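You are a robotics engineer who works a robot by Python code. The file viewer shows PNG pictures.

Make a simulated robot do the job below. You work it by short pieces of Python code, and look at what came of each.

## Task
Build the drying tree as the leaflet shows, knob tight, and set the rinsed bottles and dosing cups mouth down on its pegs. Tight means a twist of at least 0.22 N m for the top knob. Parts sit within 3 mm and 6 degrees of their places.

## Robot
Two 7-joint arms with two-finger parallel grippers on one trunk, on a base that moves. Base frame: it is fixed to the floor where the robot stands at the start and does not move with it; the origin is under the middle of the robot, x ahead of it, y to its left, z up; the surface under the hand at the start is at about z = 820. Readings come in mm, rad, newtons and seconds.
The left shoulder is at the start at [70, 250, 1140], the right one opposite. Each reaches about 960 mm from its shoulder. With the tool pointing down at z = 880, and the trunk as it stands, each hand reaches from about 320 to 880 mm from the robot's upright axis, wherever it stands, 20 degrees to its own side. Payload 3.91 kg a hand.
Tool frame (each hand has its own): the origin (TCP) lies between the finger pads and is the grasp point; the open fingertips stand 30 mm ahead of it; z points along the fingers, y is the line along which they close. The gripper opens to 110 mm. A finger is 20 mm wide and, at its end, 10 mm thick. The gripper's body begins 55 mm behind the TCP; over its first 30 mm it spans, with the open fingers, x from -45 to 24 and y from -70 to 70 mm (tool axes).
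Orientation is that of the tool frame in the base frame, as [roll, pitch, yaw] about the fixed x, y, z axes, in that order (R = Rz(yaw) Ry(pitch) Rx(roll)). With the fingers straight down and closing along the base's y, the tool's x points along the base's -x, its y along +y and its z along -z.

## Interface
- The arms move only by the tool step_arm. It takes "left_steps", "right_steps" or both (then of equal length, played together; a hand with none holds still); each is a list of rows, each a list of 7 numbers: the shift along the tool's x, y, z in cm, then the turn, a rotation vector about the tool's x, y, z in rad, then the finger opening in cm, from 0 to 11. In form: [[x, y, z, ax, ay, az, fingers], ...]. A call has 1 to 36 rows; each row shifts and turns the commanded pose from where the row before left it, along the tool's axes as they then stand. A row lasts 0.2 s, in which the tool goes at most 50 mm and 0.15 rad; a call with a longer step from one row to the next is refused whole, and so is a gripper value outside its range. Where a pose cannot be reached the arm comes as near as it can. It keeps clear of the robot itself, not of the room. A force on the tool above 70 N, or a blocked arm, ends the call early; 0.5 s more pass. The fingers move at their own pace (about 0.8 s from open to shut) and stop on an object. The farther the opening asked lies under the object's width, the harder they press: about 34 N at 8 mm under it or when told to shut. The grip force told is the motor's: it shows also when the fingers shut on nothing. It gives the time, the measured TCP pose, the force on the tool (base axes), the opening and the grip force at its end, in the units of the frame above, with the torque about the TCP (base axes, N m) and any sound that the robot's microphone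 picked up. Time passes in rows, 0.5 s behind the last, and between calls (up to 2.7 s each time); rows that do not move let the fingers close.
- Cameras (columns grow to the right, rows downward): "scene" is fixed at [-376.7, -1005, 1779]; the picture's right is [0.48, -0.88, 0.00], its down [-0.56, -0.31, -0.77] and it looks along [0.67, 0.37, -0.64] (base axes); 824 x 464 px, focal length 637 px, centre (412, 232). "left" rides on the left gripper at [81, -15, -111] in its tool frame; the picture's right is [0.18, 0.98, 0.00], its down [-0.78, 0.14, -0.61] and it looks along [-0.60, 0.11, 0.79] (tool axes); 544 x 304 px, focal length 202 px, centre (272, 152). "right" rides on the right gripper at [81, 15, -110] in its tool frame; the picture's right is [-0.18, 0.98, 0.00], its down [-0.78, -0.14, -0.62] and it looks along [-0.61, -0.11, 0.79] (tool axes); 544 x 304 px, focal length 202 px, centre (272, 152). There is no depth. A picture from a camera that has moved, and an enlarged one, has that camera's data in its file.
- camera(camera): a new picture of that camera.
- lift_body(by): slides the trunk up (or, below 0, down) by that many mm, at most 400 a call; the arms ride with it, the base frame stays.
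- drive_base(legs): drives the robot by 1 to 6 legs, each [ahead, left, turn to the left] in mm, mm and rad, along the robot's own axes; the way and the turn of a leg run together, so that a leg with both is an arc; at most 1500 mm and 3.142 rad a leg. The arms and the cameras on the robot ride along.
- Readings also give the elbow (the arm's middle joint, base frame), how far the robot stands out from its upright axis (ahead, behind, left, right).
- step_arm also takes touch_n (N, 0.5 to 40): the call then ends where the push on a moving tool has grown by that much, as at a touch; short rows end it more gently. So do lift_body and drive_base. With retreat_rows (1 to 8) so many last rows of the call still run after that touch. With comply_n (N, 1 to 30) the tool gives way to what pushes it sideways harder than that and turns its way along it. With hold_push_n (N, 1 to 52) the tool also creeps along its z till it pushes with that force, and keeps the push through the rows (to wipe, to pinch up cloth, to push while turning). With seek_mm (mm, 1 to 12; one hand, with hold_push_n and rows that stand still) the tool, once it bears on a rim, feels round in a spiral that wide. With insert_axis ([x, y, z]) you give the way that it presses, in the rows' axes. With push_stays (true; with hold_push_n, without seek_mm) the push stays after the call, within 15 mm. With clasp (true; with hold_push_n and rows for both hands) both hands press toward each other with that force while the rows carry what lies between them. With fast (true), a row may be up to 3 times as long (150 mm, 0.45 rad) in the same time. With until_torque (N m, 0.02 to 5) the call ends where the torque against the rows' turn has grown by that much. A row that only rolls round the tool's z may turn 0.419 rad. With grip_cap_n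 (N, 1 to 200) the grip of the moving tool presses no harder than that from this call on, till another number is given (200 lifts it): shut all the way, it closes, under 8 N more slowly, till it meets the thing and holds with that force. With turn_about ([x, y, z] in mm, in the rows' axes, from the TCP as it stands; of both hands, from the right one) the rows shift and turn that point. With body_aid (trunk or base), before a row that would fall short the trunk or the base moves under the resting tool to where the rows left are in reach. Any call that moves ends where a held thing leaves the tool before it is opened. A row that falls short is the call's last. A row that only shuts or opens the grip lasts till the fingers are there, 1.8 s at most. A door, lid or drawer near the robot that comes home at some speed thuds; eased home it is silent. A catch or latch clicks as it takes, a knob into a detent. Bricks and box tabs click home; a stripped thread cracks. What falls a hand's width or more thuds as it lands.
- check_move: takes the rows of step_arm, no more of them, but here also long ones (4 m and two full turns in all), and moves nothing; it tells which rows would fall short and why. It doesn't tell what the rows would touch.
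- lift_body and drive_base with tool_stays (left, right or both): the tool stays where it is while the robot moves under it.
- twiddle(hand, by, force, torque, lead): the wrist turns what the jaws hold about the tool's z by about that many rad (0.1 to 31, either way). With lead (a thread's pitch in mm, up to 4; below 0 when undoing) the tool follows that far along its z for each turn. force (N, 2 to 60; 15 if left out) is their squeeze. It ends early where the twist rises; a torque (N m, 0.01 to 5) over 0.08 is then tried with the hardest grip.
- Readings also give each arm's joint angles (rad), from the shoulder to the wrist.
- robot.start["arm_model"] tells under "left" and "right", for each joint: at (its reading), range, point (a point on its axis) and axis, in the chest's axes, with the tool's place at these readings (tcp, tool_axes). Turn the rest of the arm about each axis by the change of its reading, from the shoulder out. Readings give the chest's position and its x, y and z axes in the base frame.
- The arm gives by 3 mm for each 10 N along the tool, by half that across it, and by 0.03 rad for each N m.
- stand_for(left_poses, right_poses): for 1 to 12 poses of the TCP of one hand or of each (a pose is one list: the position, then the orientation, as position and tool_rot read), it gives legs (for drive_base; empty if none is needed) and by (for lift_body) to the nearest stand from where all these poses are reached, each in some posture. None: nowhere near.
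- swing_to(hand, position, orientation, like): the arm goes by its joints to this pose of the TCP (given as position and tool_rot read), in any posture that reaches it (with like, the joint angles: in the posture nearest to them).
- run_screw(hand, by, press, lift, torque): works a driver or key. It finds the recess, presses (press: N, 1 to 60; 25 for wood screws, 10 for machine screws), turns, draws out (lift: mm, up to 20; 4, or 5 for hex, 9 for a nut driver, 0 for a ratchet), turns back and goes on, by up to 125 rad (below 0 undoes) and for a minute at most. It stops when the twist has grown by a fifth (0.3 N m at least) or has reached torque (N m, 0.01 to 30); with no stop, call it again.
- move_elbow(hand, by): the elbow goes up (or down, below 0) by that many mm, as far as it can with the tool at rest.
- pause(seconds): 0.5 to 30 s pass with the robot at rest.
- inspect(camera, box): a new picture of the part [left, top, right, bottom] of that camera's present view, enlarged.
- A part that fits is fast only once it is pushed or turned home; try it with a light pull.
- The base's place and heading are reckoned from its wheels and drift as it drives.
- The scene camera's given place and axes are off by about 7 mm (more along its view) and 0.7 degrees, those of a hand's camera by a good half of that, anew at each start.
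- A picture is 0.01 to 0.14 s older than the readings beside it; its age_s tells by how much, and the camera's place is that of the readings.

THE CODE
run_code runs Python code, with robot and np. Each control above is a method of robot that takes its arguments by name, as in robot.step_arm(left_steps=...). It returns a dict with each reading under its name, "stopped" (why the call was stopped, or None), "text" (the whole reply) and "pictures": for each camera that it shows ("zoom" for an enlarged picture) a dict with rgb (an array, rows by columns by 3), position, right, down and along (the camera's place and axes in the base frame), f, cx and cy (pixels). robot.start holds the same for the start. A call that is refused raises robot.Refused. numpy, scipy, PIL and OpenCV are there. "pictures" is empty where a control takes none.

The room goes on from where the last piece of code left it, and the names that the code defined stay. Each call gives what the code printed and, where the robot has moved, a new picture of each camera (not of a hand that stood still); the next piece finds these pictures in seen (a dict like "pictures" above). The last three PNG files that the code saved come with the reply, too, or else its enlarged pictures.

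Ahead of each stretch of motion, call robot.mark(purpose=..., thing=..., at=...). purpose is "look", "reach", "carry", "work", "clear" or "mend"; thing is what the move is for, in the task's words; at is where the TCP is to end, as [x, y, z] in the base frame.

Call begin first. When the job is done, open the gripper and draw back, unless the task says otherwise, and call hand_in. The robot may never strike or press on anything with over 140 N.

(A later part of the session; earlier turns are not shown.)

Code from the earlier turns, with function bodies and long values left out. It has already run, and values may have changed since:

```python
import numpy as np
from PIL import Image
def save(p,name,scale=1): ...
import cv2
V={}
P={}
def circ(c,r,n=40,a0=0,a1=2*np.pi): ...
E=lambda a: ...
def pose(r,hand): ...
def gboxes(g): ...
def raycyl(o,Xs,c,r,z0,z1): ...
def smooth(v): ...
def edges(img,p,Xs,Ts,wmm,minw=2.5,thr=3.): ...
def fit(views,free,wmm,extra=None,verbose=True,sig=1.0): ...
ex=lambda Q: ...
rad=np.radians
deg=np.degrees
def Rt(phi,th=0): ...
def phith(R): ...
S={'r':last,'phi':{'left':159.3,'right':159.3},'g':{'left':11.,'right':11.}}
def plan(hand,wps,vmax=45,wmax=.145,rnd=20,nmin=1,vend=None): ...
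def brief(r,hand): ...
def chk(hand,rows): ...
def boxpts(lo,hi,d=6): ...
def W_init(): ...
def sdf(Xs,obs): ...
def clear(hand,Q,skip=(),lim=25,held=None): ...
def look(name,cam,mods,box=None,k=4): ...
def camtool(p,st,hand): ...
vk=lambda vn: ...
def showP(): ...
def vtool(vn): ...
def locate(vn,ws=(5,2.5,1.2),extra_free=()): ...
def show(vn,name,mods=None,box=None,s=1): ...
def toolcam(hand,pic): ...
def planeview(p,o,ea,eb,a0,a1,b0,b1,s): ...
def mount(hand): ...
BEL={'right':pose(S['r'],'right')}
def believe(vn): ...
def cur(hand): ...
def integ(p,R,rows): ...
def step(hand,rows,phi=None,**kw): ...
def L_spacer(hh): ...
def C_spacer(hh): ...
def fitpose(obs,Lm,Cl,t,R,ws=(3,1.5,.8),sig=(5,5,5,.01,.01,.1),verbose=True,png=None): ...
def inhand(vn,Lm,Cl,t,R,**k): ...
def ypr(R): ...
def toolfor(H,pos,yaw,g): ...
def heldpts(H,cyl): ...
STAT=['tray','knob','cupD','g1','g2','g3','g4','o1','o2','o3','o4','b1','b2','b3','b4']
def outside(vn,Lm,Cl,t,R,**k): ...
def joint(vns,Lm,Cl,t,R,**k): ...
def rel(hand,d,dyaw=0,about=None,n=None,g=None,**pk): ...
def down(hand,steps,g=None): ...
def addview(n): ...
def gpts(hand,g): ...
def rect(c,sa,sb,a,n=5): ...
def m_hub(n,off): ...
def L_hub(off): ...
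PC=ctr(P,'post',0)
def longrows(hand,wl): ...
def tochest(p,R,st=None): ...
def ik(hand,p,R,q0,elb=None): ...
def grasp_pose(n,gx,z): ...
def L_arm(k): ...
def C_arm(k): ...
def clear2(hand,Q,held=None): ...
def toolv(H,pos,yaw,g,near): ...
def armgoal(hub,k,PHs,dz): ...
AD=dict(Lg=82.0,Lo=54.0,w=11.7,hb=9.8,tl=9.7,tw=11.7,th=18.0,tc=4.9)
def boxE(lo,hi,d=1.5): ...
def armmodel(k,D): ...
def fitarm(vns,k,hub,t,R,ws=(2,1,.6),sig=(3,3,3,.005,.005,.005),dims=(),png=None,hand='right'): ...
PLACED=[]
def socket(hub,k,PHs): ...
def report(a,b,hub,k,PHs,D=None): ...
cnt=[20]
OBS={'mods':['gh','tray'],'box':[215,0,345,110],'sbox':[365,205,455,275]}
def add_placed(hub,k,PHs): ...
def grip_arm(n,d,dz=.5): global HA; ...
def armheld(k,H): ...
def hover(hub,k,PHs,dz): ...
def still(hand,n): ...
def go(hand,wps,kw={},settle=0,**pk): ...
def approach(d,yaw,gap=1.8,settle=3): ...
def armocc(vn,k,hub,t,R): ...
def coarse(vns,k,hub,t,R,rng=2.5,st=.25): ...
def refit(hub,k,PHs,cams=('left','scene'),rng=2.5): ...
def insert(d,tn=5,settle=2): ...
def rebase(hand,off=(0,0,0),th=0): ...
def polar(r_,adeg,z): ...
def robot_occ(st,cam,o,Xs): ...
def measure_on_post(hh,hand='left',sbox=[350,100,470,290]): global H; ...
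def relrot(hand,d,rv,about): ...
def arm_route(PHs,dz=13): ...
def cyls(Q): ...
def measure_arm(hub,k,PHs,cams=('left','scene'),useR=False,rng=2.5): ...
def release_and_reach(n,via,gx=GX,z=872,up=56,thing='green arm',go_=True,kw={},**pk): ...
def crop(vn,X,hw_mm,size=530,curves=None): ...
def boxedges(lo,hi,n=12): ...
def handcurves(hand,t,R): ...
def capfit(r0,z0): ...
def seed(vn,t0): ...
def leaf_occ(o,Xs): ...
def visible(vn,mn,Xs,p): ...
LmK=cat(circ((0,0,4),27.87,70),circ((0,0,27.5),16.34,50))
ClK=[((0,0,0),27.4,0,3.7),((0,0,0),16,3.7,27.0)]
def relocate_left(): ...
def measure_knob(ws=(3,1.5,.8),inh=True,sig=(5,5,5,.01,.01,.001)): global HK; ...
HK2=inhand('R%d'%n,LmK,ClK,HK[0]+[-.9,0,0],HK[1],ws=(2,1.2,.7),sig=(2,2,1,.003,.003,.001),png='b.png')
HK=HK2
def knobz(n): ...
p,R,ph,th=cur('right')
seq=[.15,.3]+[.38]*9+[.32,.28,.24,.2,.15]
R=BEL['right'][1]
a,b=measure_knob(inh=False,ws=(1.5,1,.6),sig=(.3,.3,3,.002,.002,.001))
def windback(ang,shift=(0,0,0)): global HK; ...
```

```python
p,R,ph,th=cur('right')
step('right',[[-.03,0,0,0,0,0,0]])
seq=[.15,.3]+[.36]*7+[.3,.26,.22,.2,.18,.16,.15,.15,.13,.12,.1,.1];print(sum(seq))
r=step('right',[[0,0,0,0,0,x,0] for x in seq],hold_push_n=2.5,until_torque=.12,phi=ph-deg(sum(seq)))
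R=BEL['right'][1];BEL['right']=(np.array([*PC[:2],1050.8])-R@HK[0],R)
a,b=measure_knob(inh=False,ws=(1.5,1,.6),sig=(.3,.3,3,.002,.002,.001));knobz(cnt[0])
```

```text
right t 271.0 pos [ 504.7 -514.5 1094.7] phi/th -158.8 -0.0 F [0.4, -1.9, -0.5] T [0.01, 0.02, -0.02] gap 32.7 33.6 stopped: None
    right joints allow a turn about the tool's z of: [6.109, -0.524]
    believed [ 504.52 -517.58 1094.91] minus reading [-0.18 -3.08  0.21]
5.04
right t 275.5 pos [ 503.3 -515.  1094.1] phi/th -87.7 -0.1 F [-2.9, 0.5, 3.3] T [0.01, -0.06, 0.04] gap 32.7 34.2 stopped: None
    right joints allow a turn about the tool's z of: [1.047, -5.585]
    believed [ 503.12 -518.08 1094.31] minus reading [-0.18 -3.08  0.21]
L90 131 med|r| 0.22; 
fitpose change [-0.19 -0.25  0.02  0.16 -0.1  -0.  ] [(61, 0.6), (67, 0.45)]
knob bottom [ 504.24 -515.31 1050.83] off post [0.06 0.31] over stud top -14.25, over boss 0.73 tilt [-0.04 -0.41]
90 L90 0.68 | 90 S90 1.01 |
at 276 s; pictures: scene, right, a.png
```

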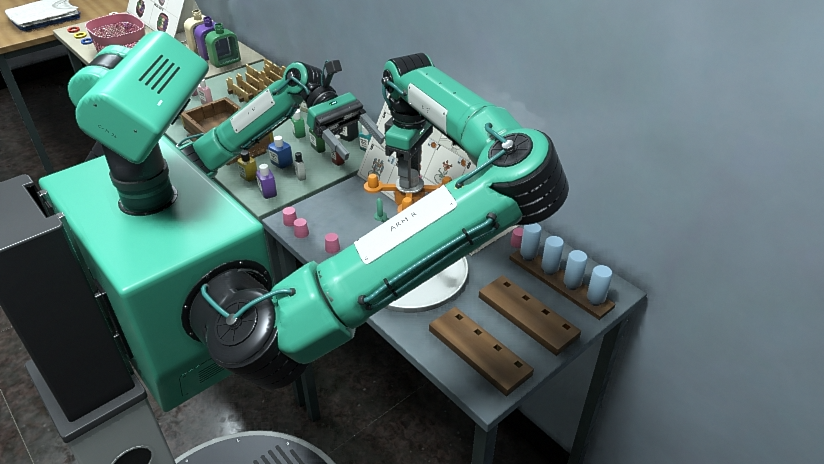

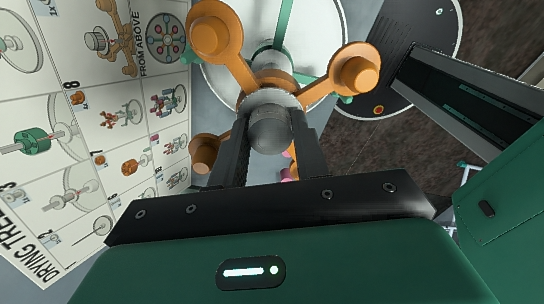

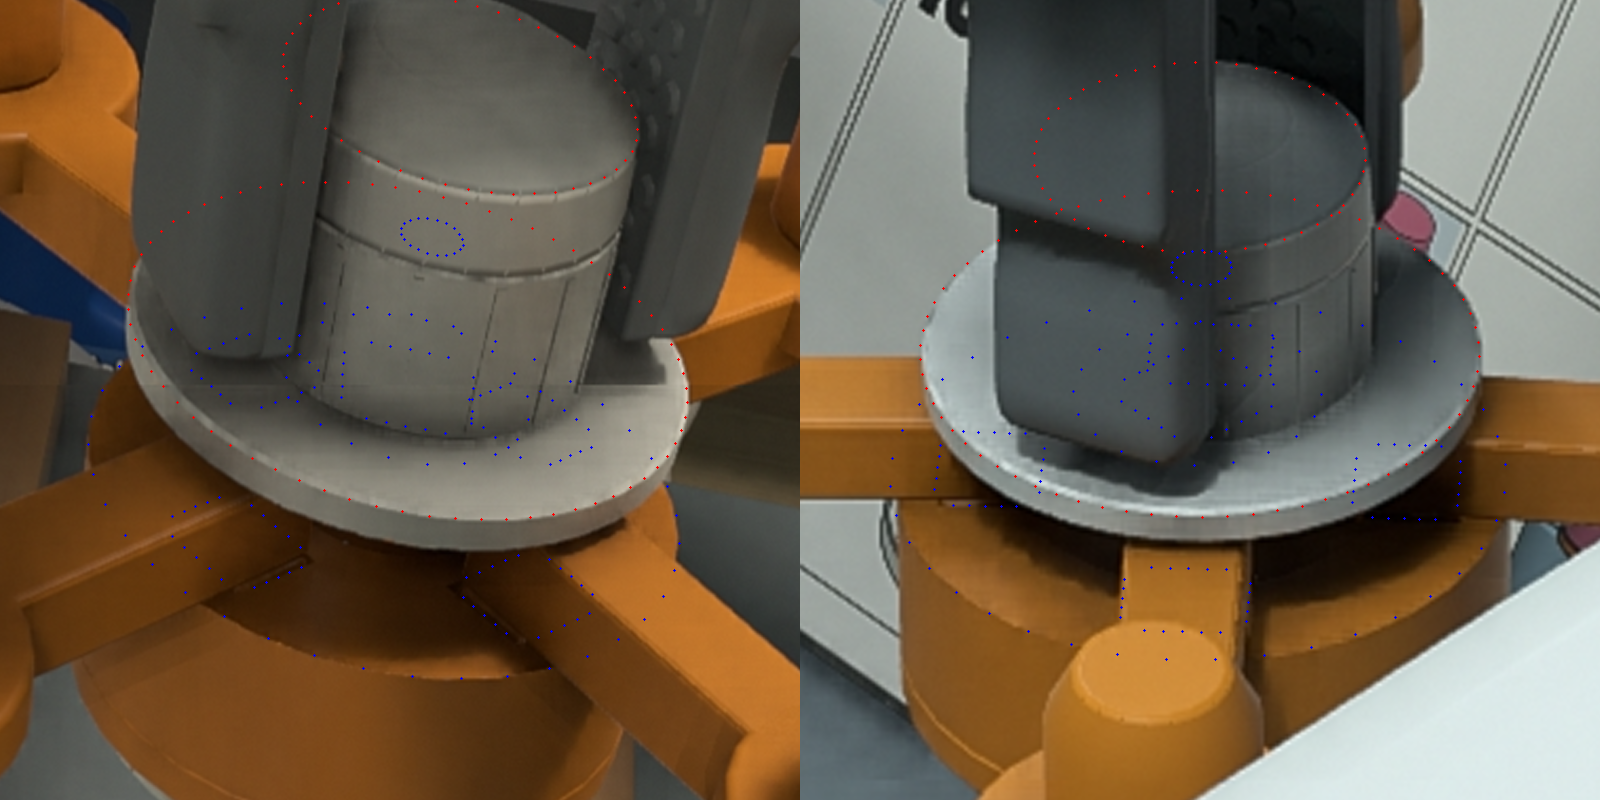

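```python
windback(5.04,(-.4,0,1))
p,R,ph,th=cur('right')
step('right',[[float((HK[0][0]+1.75)/10*.7),float((HK[0][1]+.4)/10*.7),0,0,0,0,0]])
seq=[.12,.2,.22,.22,.2,.16,.14]+[.11]*29;print(sum(seq))
r=step('right',[[0,0,0,0,0,x,0] for x in seq],hold_push_n=7,until_torque=.11);print(r['text'][-420:])
def fixphi(ph0):
    q=phith(BEL['right'][1])[0];q+=360*np.floor((ph0+3-q)/360);S['phi']['right']=q;return q
print('phi',ph,'->',fixphi(ph))
R=BEL['right'][1];BEL['right']=(np.array([*PC[:2],1050.2])-R@HK[0],R)
a,b=measure_knob(inh=False,ws=(1.5,1,.6),sig=(.3,.3,3,.002,.002,.001));knobz(cnt[0])
```

```text
right t 279.5 pos [ 504.2 -514.7 1092.6] phi/th -159.1 0.2 F [0.9, 0.1, -0.4] T [-0.02, 0.01, -0.01] gap 44.0 0.0 stopped: None
    right joints allow a turn about the tool's z of: [6.109, -0.524]
    believed [ 503.52 -517.46 1093.78] minus reading [-0.68 -2.76  1.18]
fitpose change [-0.21  0.56 -0.3  -0.05  0.17 -0.  ] [(84, 0.39)]
knob in tool [-1.28 -0.83 41.81]
right t 280.1 pos [ 503.8 -515.  1092.8] phi/th -159.0 -0.2 F [1.7, 1.3, 0.4] T [0.07, -0.04, 0.03] gap 32.2 34.4 stopped: None
    right joints allow a turn about the tool's z of: [6.109, -0.524]
    believed [ 503.31 -517.86 1093.78] minus reading [-0.49 -2.86  0.98]
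4.45
right t 287.7 pos [ 503.1 -514.5 1092.2] phi/th -53.5 0.0 F [-0.8, 0.7, 6.9] T [-0.11, 0.3, 0.03] gap 32.2 33.7 stopped: None
    right joints allow a turn about the tool's z of: [1.571, -4.887]
    believed [ 502.61 -517.36 1093.18] minus reading [-0.49 -2.86  0.98]
angles: [1.979, 0.393, -1.689, 1.765, -1.194, 1.545, 1.92]
right_elbow: [281.2, -812.8, 1286.4]
right joints allow a turn about the tool's z of: [1.571, -4.887]
trunk travel left (down, up): [-572.0, 368.0]
robot x, y, heading: [27.9, -305.7, -0.361]
stands out: [607.0, 290.0, 597.0, 450.0]
chest position: [28.9, -305.1, 1139.3]
chest axes: [[0.9356, -0.353, -0.0032], [0.353, 0.9356, -0.0009], [0.0033, -0.0003, 1.0]]
phi 200.95301242846838 -> -53.50762534111752
L92 131 med|r| 0.17; 
fitpose change [-0.01 -0.14  0.09  0.09 -0.07  0.  ] [(60, 0.78), (72, 0.39)]
knob bottom [ 504.06 -515.54 1050.29] off post [-0.12  0.08] over stud top -14.78, over boss 0.19 tilt [-0.41 -0.81]
92 L92 -0.21 | 92 S92 0.09 |
at 288 s; pictures: scene, right, b.png, a.png
```

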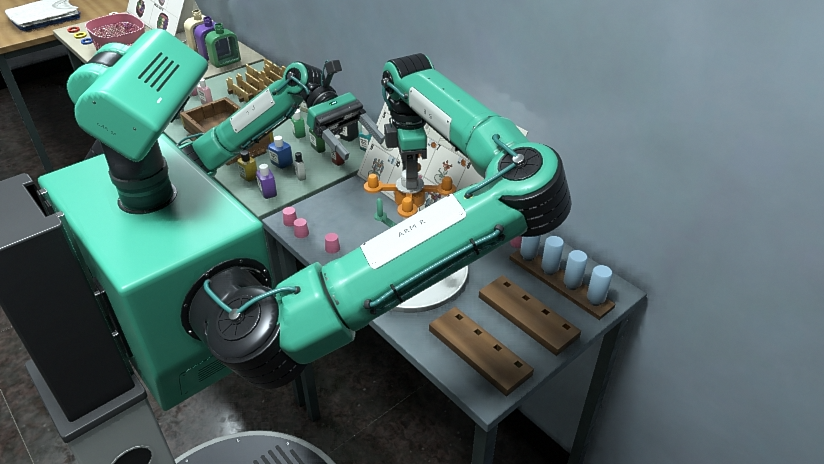

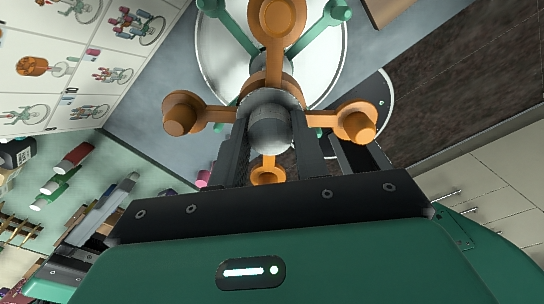

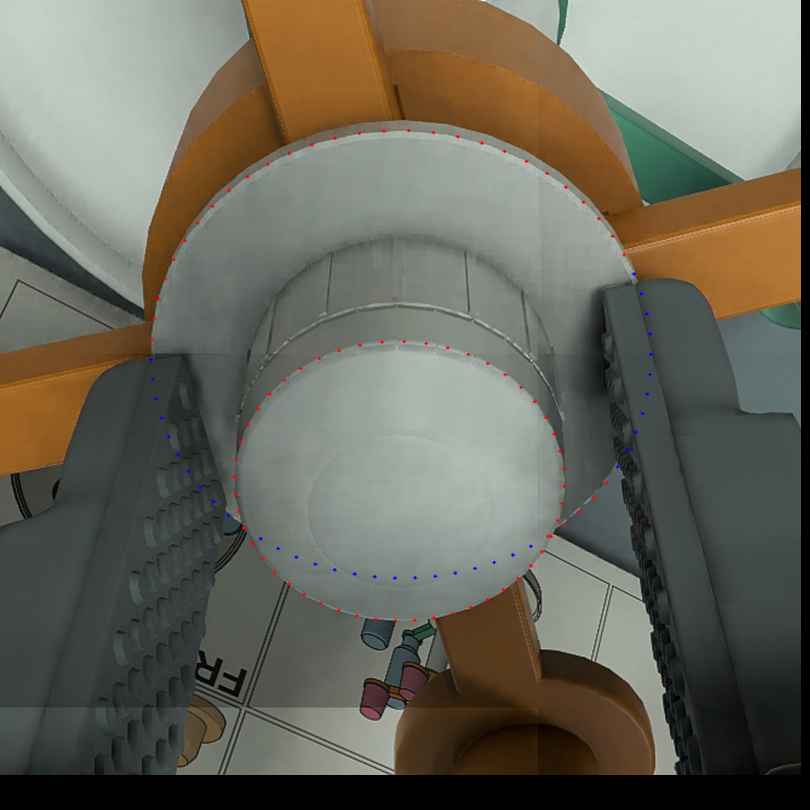

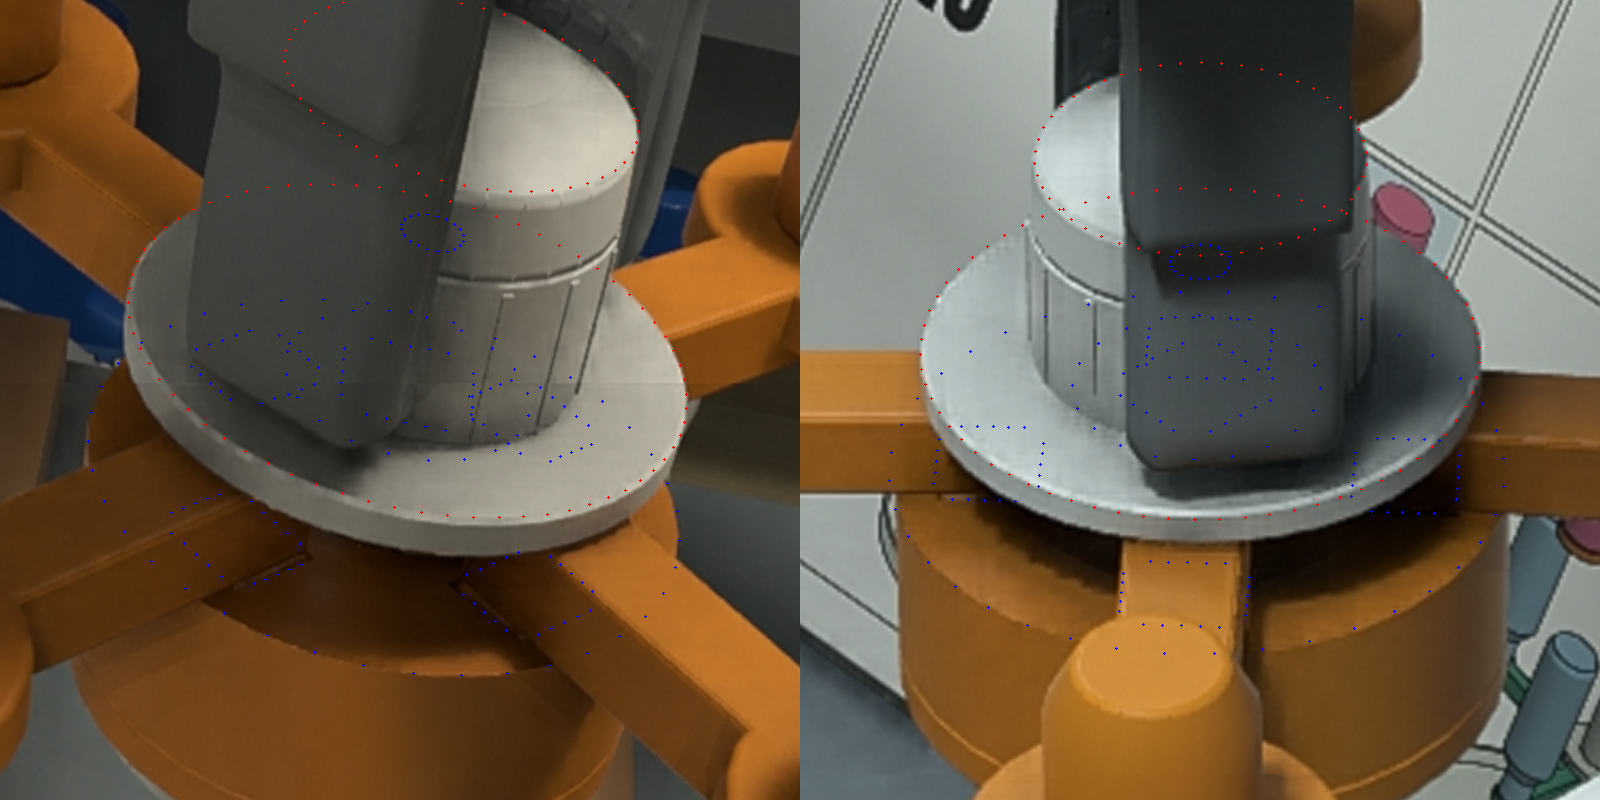

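```python
ph=cur('right')[2]
r=step('right',[[0,0,0,0,0,.07,0]]*14,hold_push_n=7,until_torque=.14);print('phi',ph,'->',fixphi(ph))
def treeyaw():
    cnt[0]+=1;n=cnt[0];look('L%d'%n,'left',[],OBS['box'],6)
    A=cv2.cvtColor(V['L92']['pic']['rgb'],cv2.COLOR_RGB2GRAY);
    ims=[crop(v,PC+[0,0,1045],95,800) for v in('L92','L%d'%n)] if all(k in P for k in vk('L%d'%n)) else None
    for k,k0 in zip(vk('L%d'%n),vk('L92')): P[k]=P[k0]
    cs=[np.concatenate([circ(polar(71,an,1072),7.6,24)[0] for an in(24.8,114.8,204.8,-65.2)]+[circ(polar(71,an,1050),18.8,40)[0] for an in(24.8,114.8,204.8,-65.2)])]
    ims=[crop(v,PC+[0,0,1045],95,800,cs) for v in('L92','L%d'%n)];Image.fromarray(np.concatenate(ims,1)).save('a.png')
treeyaw()
```

```text
right t 291.0 pos [ 503.5 -514.5 1092. ] phi/th -110.0 -0.1 F [-1.9, 0.5, 8.9] T [0.08, -0.03, 0.01] gap 32.2 33.8 stopped: None
    right joints allow a turn about the tool's z of: [0.698, -5.934]
    believed [ 504.23 -517.04 1091.81] minus reading [ 0.73 -2.54 -0.19]
phi -53.50762534111752 -> -110.00219562571569
at 291 s; pictures: scene, right, a.png
```

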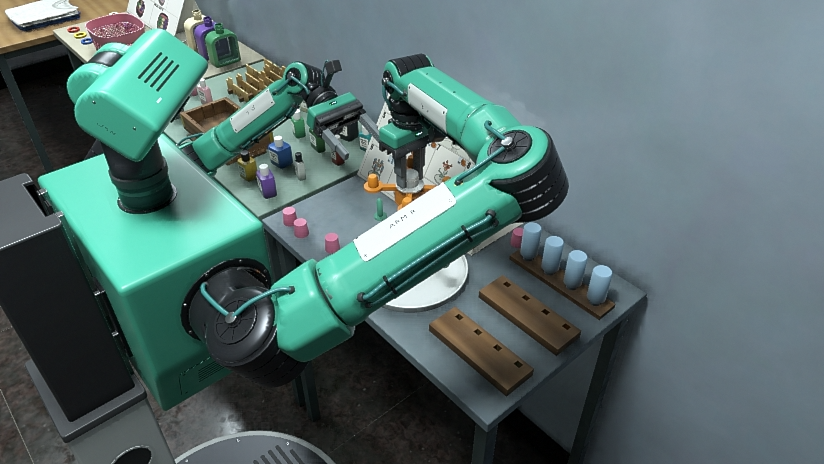

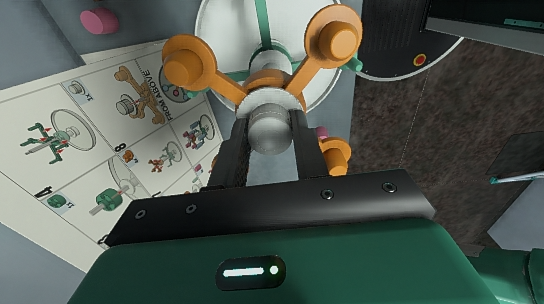

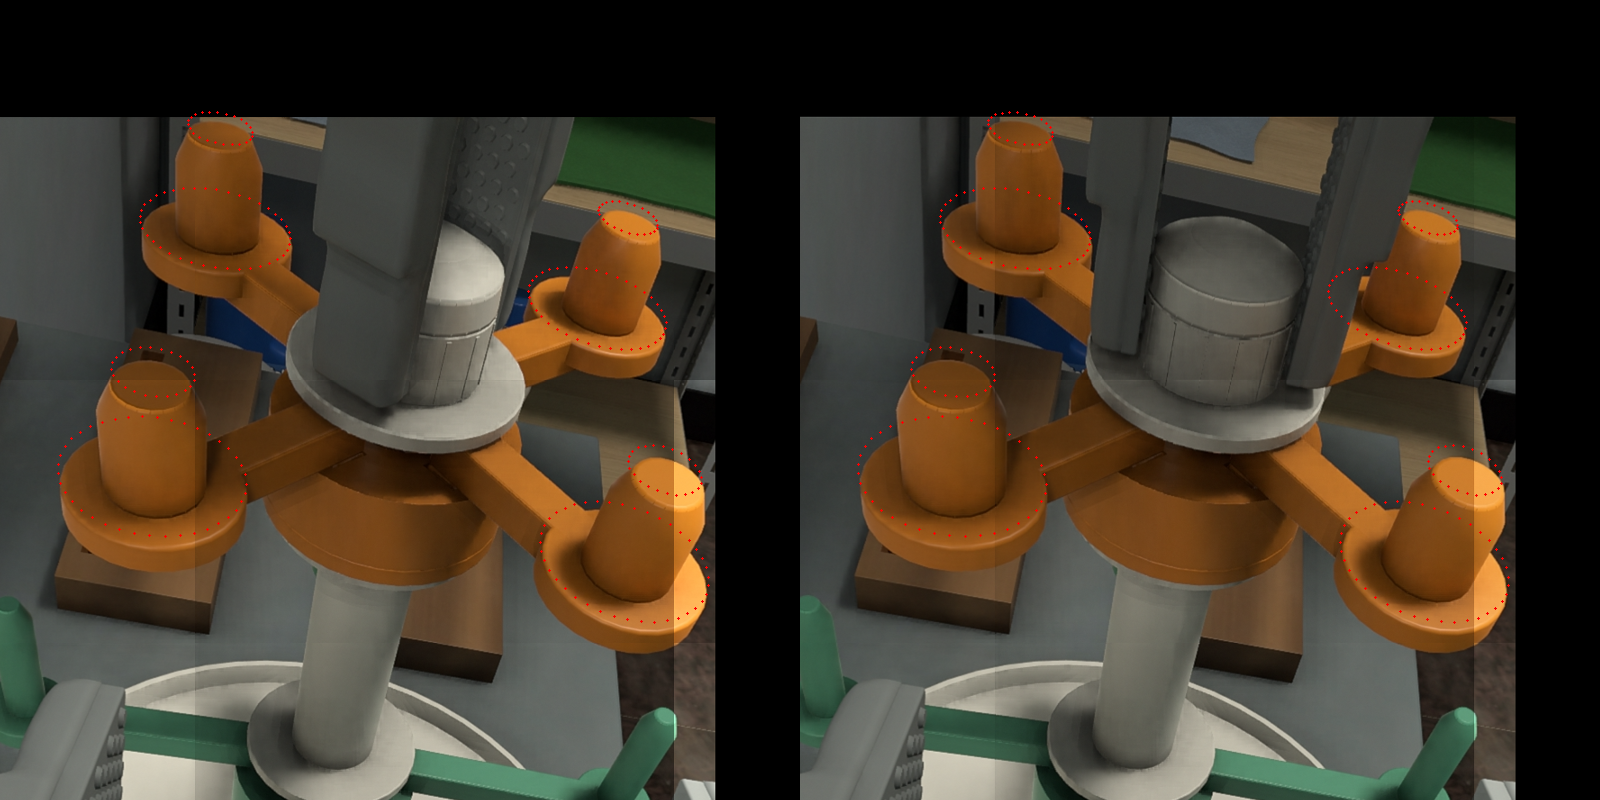

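```python
windback(4.3,(-.2,0,1))
p,R,ph,th=cur('right')
step('right',[[float((HK[0][0]+1.75)/10*.7),float((HK[0][1]+.4)/10*.7),0,0,0,0,0]])
r=step('right',[[0,0,0,0,0,.085,0]]*36,hold_push_n=7,until_torque=.13);print('phi',ph,'->',fixphi(ph))
R=BEL['right'][1];BEL['right']=(np.array([*PC[:2],1049.8])-R@HK[0],R)
a,b=measure_knob(inh=False,ws=(1.5,1,.6),sig=(.3,.3,3,.002,.002,.001));knobz(cnt[0]);import shutil;shutil.copy('a.png','b.png');treeyaw()
```

```text
right t 294.3 pos [ 502.9 -514.1 1090. ] phi/th 136.4 0.2 F [0.2, 0.9, 0.2] T [-0.01, -0.01, -0.02] gap 44.4 0.1 stopped: None
    right joints allow a turn about the tool's z of: [4.887, -1.571]
    believed [ 504.03 -517.04 1092.81] minus reading [ 1.13 -2.94  2.81]
fitpose change [-0.11 -1.12  2.88 -0.07  0.07 -0.  ] [(82, 0.5)]
knob in tool [-2.72 -0.02 38.6 ]
right t 295.2 pos [ 502.5 -515.7 1088.7] phi/th 136.5 0.3 F [-1.9, 0.2, 2.3] T [0.02, -0.07, 0.01] gap 32.6 33.8 stopped: None
    right joints allow a turn about the tool's z of: [4.887, -1.571]
    believed [ 504.71 -517.32 1092.82] minus reading [ 2.21 -1.62  4.12]
right t 303.1 pos [ 502.9 -515.4 1088.4] phi/th -38.6 -0.0 F [-0.7, 0.5, 9.5] T [-0.22, -0.08, 0.06] gap 32.4 34.0 stopped: None
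    right joints allow a turn about the tool's z of: [1.92, -4.712]
    believed [ 505.11 -517.02 1092.52] minus reading [ 2.21 -1.62  4.12]
phi 136.36755055004147 -> -38.67173637939587
L95 131 med|r| 0.20; 
fitpose change [-0.19 -0.33 -0.43  0.12 -0.04  0.  ] [(52, 0.79), (65, 0.74)]
knob bottom [ 503.9  -515.34 1049.38] off post [-0.28  0.28] over stud top -15.69, over boss -0.72 tilt [ 0.91 -1.74]
95 L95 -0.86 | 95 S95 -0.74 |
at 303 s; pictures: scene, right, b.png, a.png
```

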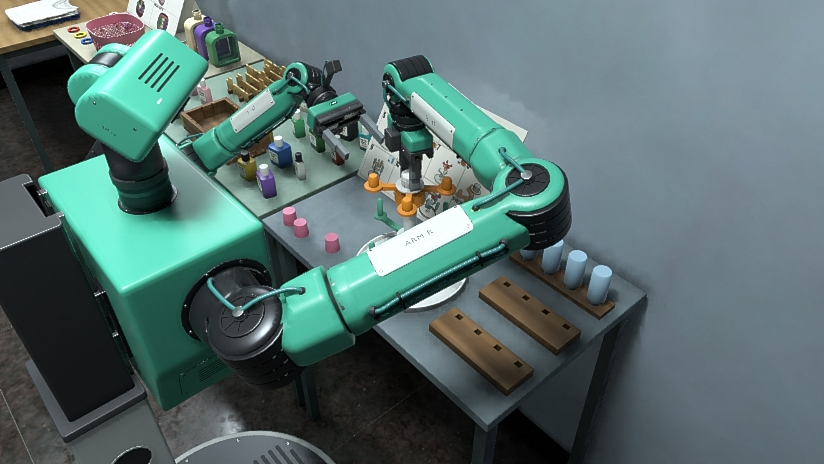

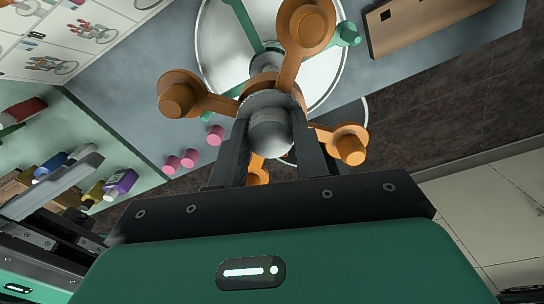

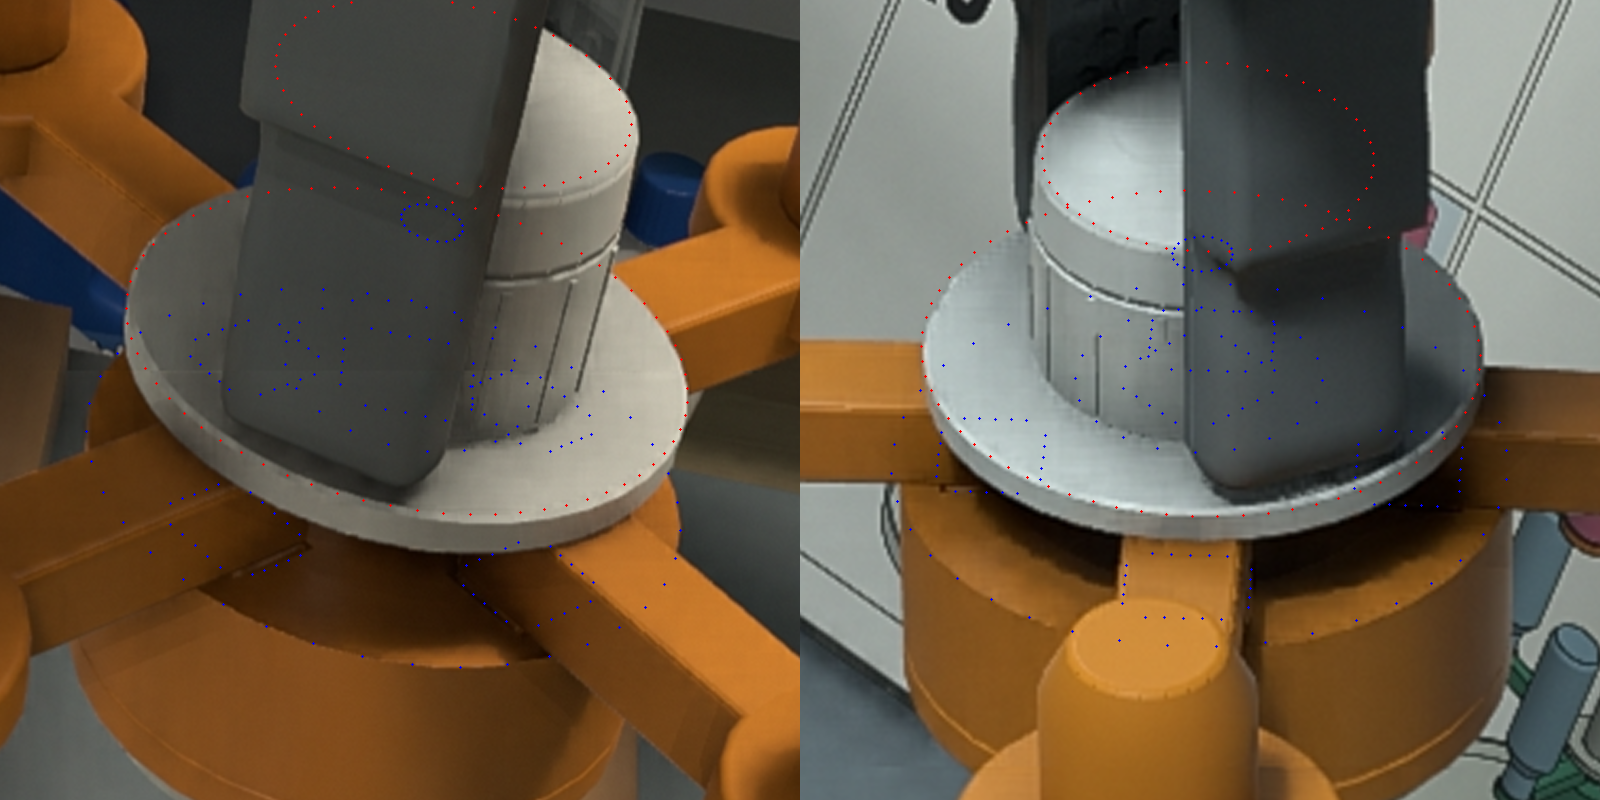

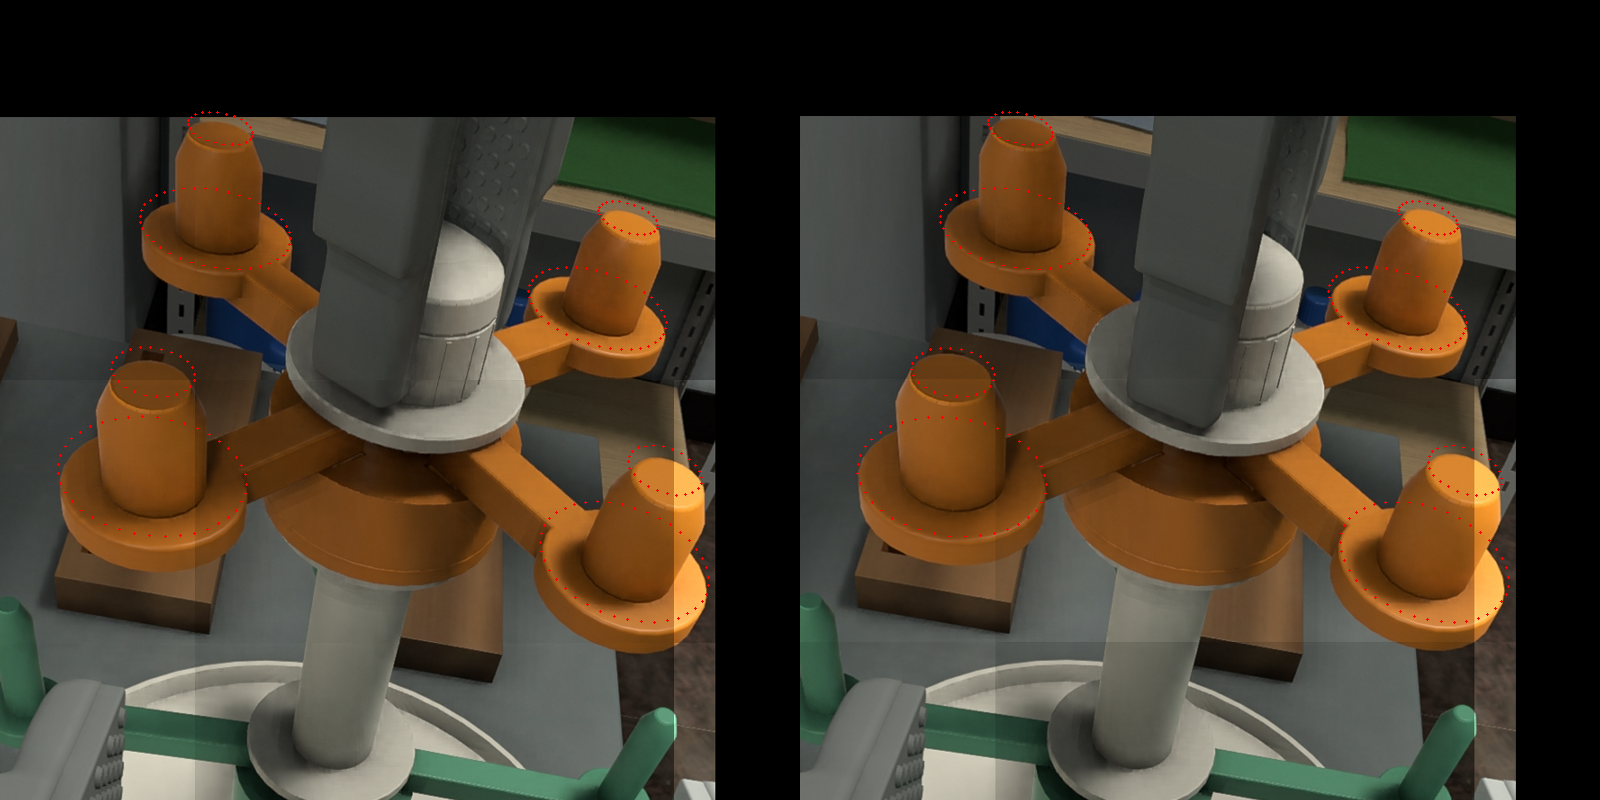

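```python
ph=cur('right')[2]
r=step('right',[[0,0,0,0,0,.06,0]]*20,hold_push_n=7,until_torque=.15);print('phi',ph,'->',fixphi(ph));treeyaw()
```

```text
right t 307.5 pos [ 502.5 -515.6 1088.2] phi/th -107.5 -0.0 F [-0.4, -2.6, 6.5] T [0.02, 0.05, 0.14] gap 32.4 33.8 stopped: None
    right joints allow a turn about the tool's z of: [0.175, -5.934]
    believed [ 506.21 -518.05 1088.16] minus reading [ 3.71 -2.45 -0.04]
phi -38.67173637939587 -> -107.59855978874577
at 307 s; pictures: scene, right, a.png
```

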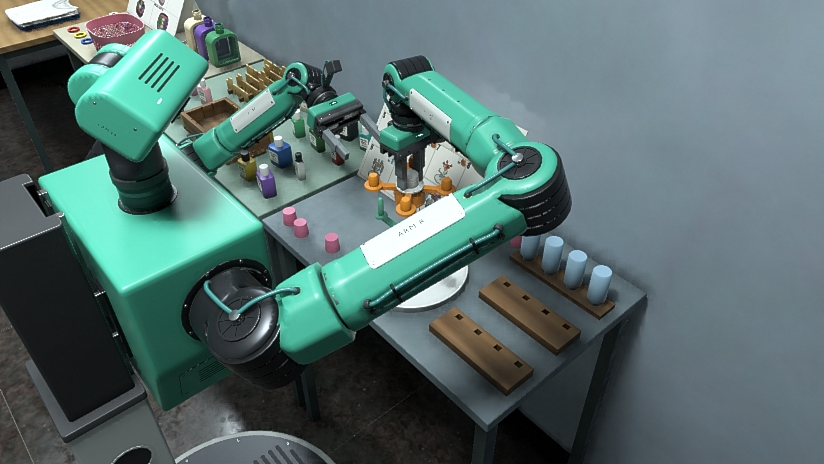

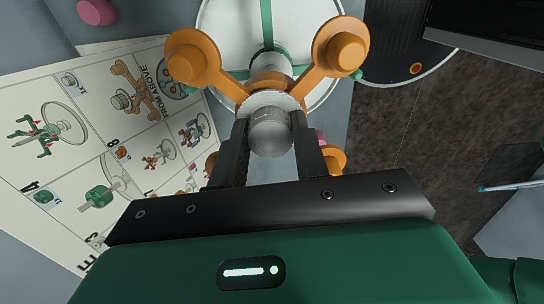

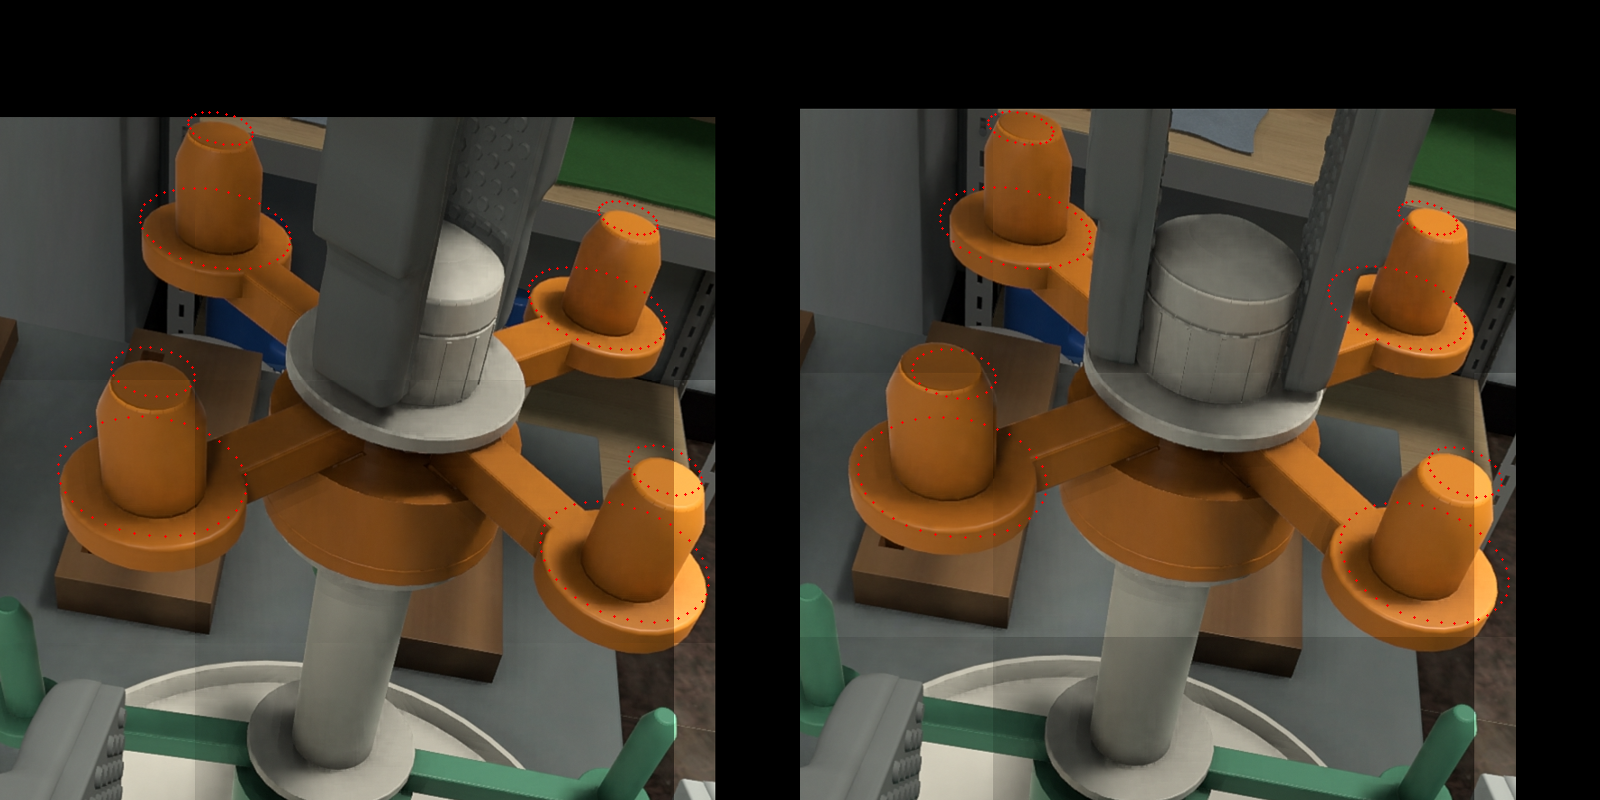

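```python
windback(3.9,(0,-.3,4.5))
p,R,ph,th=cur('right')
r0=step('right',[[float((HK[0][0]+1.75)/10*.7),float((HK[0][1]+.4)/10*.7),0,0,0,0,0]])
r=step('right',[[0,0,0,0,0,.05,0]]*36,hold_push_n=8,until_torque=.24);print('phi',ph,'->',fixphi(ph));print(r['text'][-300:]);treeyaw()
```

```text
right t 310.5 pos [ 504.4 -516.  1090.5] phi/th 116.0 0.1 F [0.5, -0.2, 0.4] T [0.0, 0.02, 0.02] gap 43.5 0.0 stopped: None
    right joints allow a turn about the tool's z of: [4.538, -1.92]
    believed [ 506.21 -518.35 1092.66] minus reading [ 1.81 -2.35  2.16]
fitpose change [-0.6   0.42  0.41 -0.06 -0.08  0.  ] [(83, 0.31)]
knob in tool [-1.56 -1.11 41.09]
right t 311.1 pos [ 503.7 -514.4 1091.3] phi/th 116.0 0.2 F [2.2, 1.5, 0.2] T [-0.02, -0.01, 0.05] gap 32.8 33.8 stopped: None
    right joints allow a turn about the tool's z of: [4.538, -1.92]
    believed [ 505.7  -518.45 1092.65] minus reading [ 2.   -4.05  1.35]
right t 316.9 pos [ 503.8 -514.5 1091.1] phi/th 56.1 0.3 F [-2.1, 0.9, 0.2] T [0.04, -0.09, -0.08] gap 32.8 34.5 stopped: stopped in row 23 (right hand): the torque grew by the amount asked; the commanded pose is now the measured one
    right joints allow a turn about the tool's z of: [3.491, -2.967]
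    stopped in row 23 (right hand): the torque grew by the amount asked; the commanded pose is now the measured one
    believed [ 505.8  -518.55 1092.45] minus reading [ 2.   -4.05  1.35]
phi 115.85495096238851 -> 55.978524394825
 -305.7, -0.361]
stands out: [582.0, 290.0, 597.0, 451.0]
chest position: [28.2, -304.5, 1137.7]
chest axes: [[0.9356, -0.3531, -0.0037], [0.3531, 0.9356, -0.0007], [0.0037, -0.0006, 1.0]]
stopped in row 23 (right hand): the torque grew by the amount asked; the commanded pose is now the measured one
at 317 s; pictures: scene, right, b.png, a.png
```

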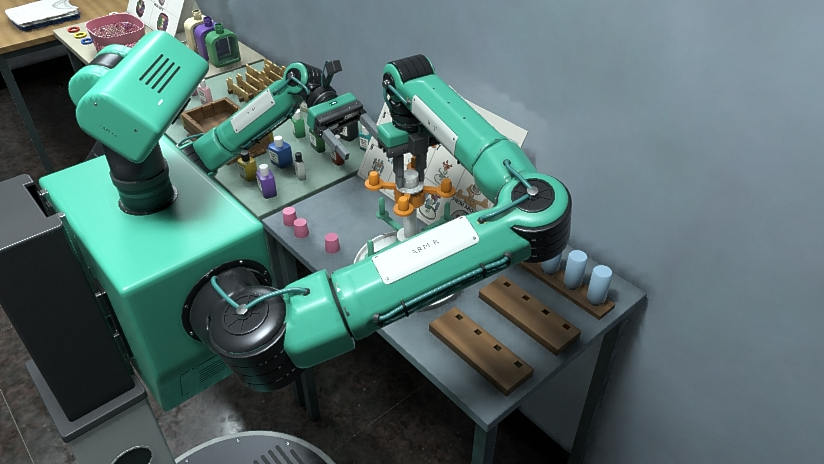

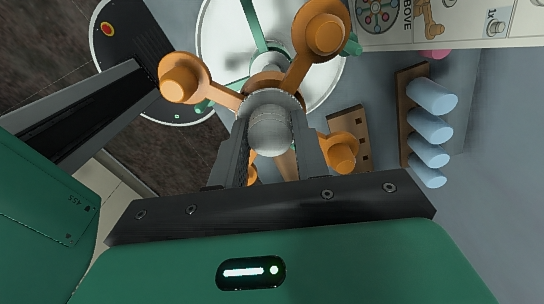

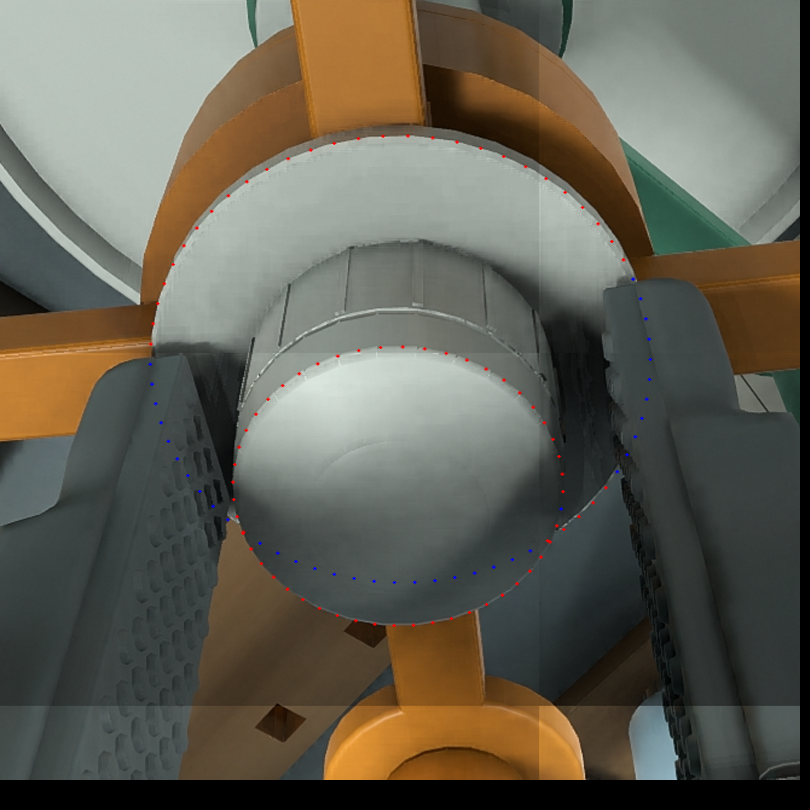

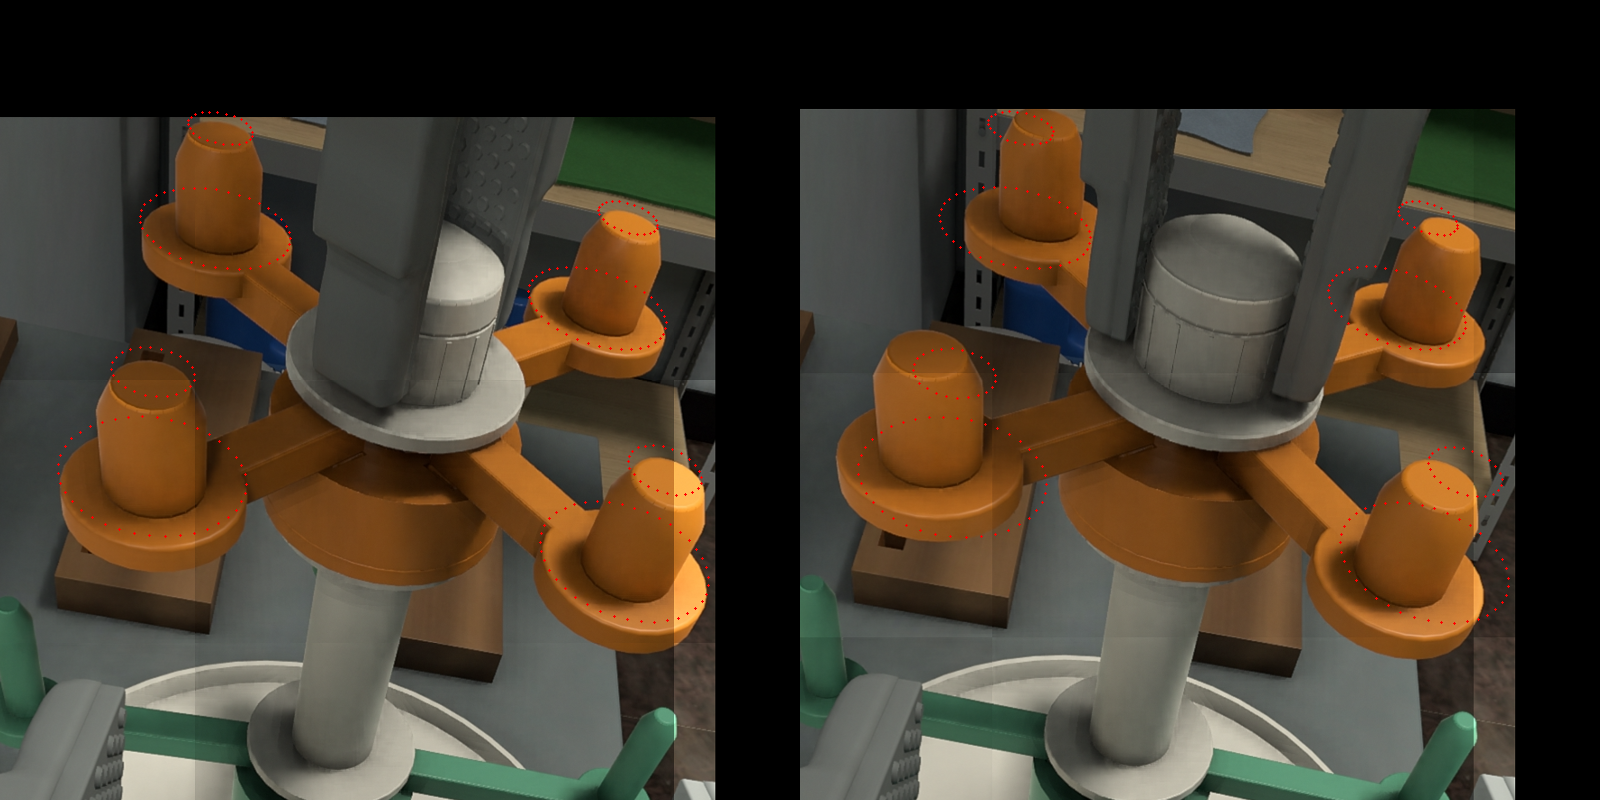

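```python
print({k:round(P[k],2) for k in P if k.startswith(('h.','r.g','r.o'))},AD,[(np.round(t,1),k) for t,R,k in PLACED])
n=cnt[0]+1;cnt[0]=n
look('R%d'%n,'right',STAT,[130,0,500,200],5);look('L%d'%n,'left',['tray','b1','b2','b3'],[100,0,440,220],5);look('S%d'%n,'scene',[],[350,160,475,290],6)
for k,k0 in zip(vk('L%d'%n),vk('L92')): P[k]=P[k0]
locate('L%d'%n,ws=(3,1.5,.8));seed('R%d'%n,pose(S['r'],'right')[0]+E(rad(56))*1.7+[.7,-.7,.3]);locate('R%d'%n,ws=(3,1.5,.8));believe('R%d'%n)
save(V['R%d'%n]['pic'],'a.png');save(V['L%d'%n]['pic'],'b.png');save(V['S%d'%n]['pic'],'c.png');print(n)
```

```text
{'h.boss': np.float64(10.17), 'r.gd': np.float64(13.72), 'r.od': np.float64(18.79), 'h.gp': np.float64(42.13), 'h.op': np.float64(22.18), 'r.gt': np.float64(3.46), 'r.ot': np.float64(7.61)} {'Lg': np.float64(82.44613975201825), 'Lo': 54.6, 'w': np.float64(11.437389249144573), 'hb': np.float64(9.411372513828587), 'tl': np.float64(9.614914695179792), 'tw': np.float64(11.505554998094103), 'th': 16.3, 'tc': np.float64(4.679466478032023)} [(array([ 484.2, -508.7,  920.2]), 'g'), (array([ 524. , -522.9,  920.2]), 'g'), (array([ 511.3, -496. ,  920.2]), 'g'), (array([ 496.4, -535.2,  920.2]), 'g'), (array([ 494.6, -497. , 1049.6]), 'o'), (array([ 522.4, -506.6, 1049.6]), 'o'), (array([ 513. , -534.1, 1049.6]), 'o'), (array([ 484.6, -524.2, 1049.6]), 'o')]
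L100 114 med|r| 0.12; 
L100 [ 0.02  2.97  0.23 -0.12 -0.01 -0.04]
R100 109 med|r| 0.31; 
R100 [-0.33 -0.96 -1.42 -0.04 -0.03  0.01]
tool seen at [ 505.46 -514.4  1090.3 ] [56.05  0.16] minus reading [ 1.66  0.1  -0.8 ]
100
at 317 s; pictures: a.png, b.png, c.png
```

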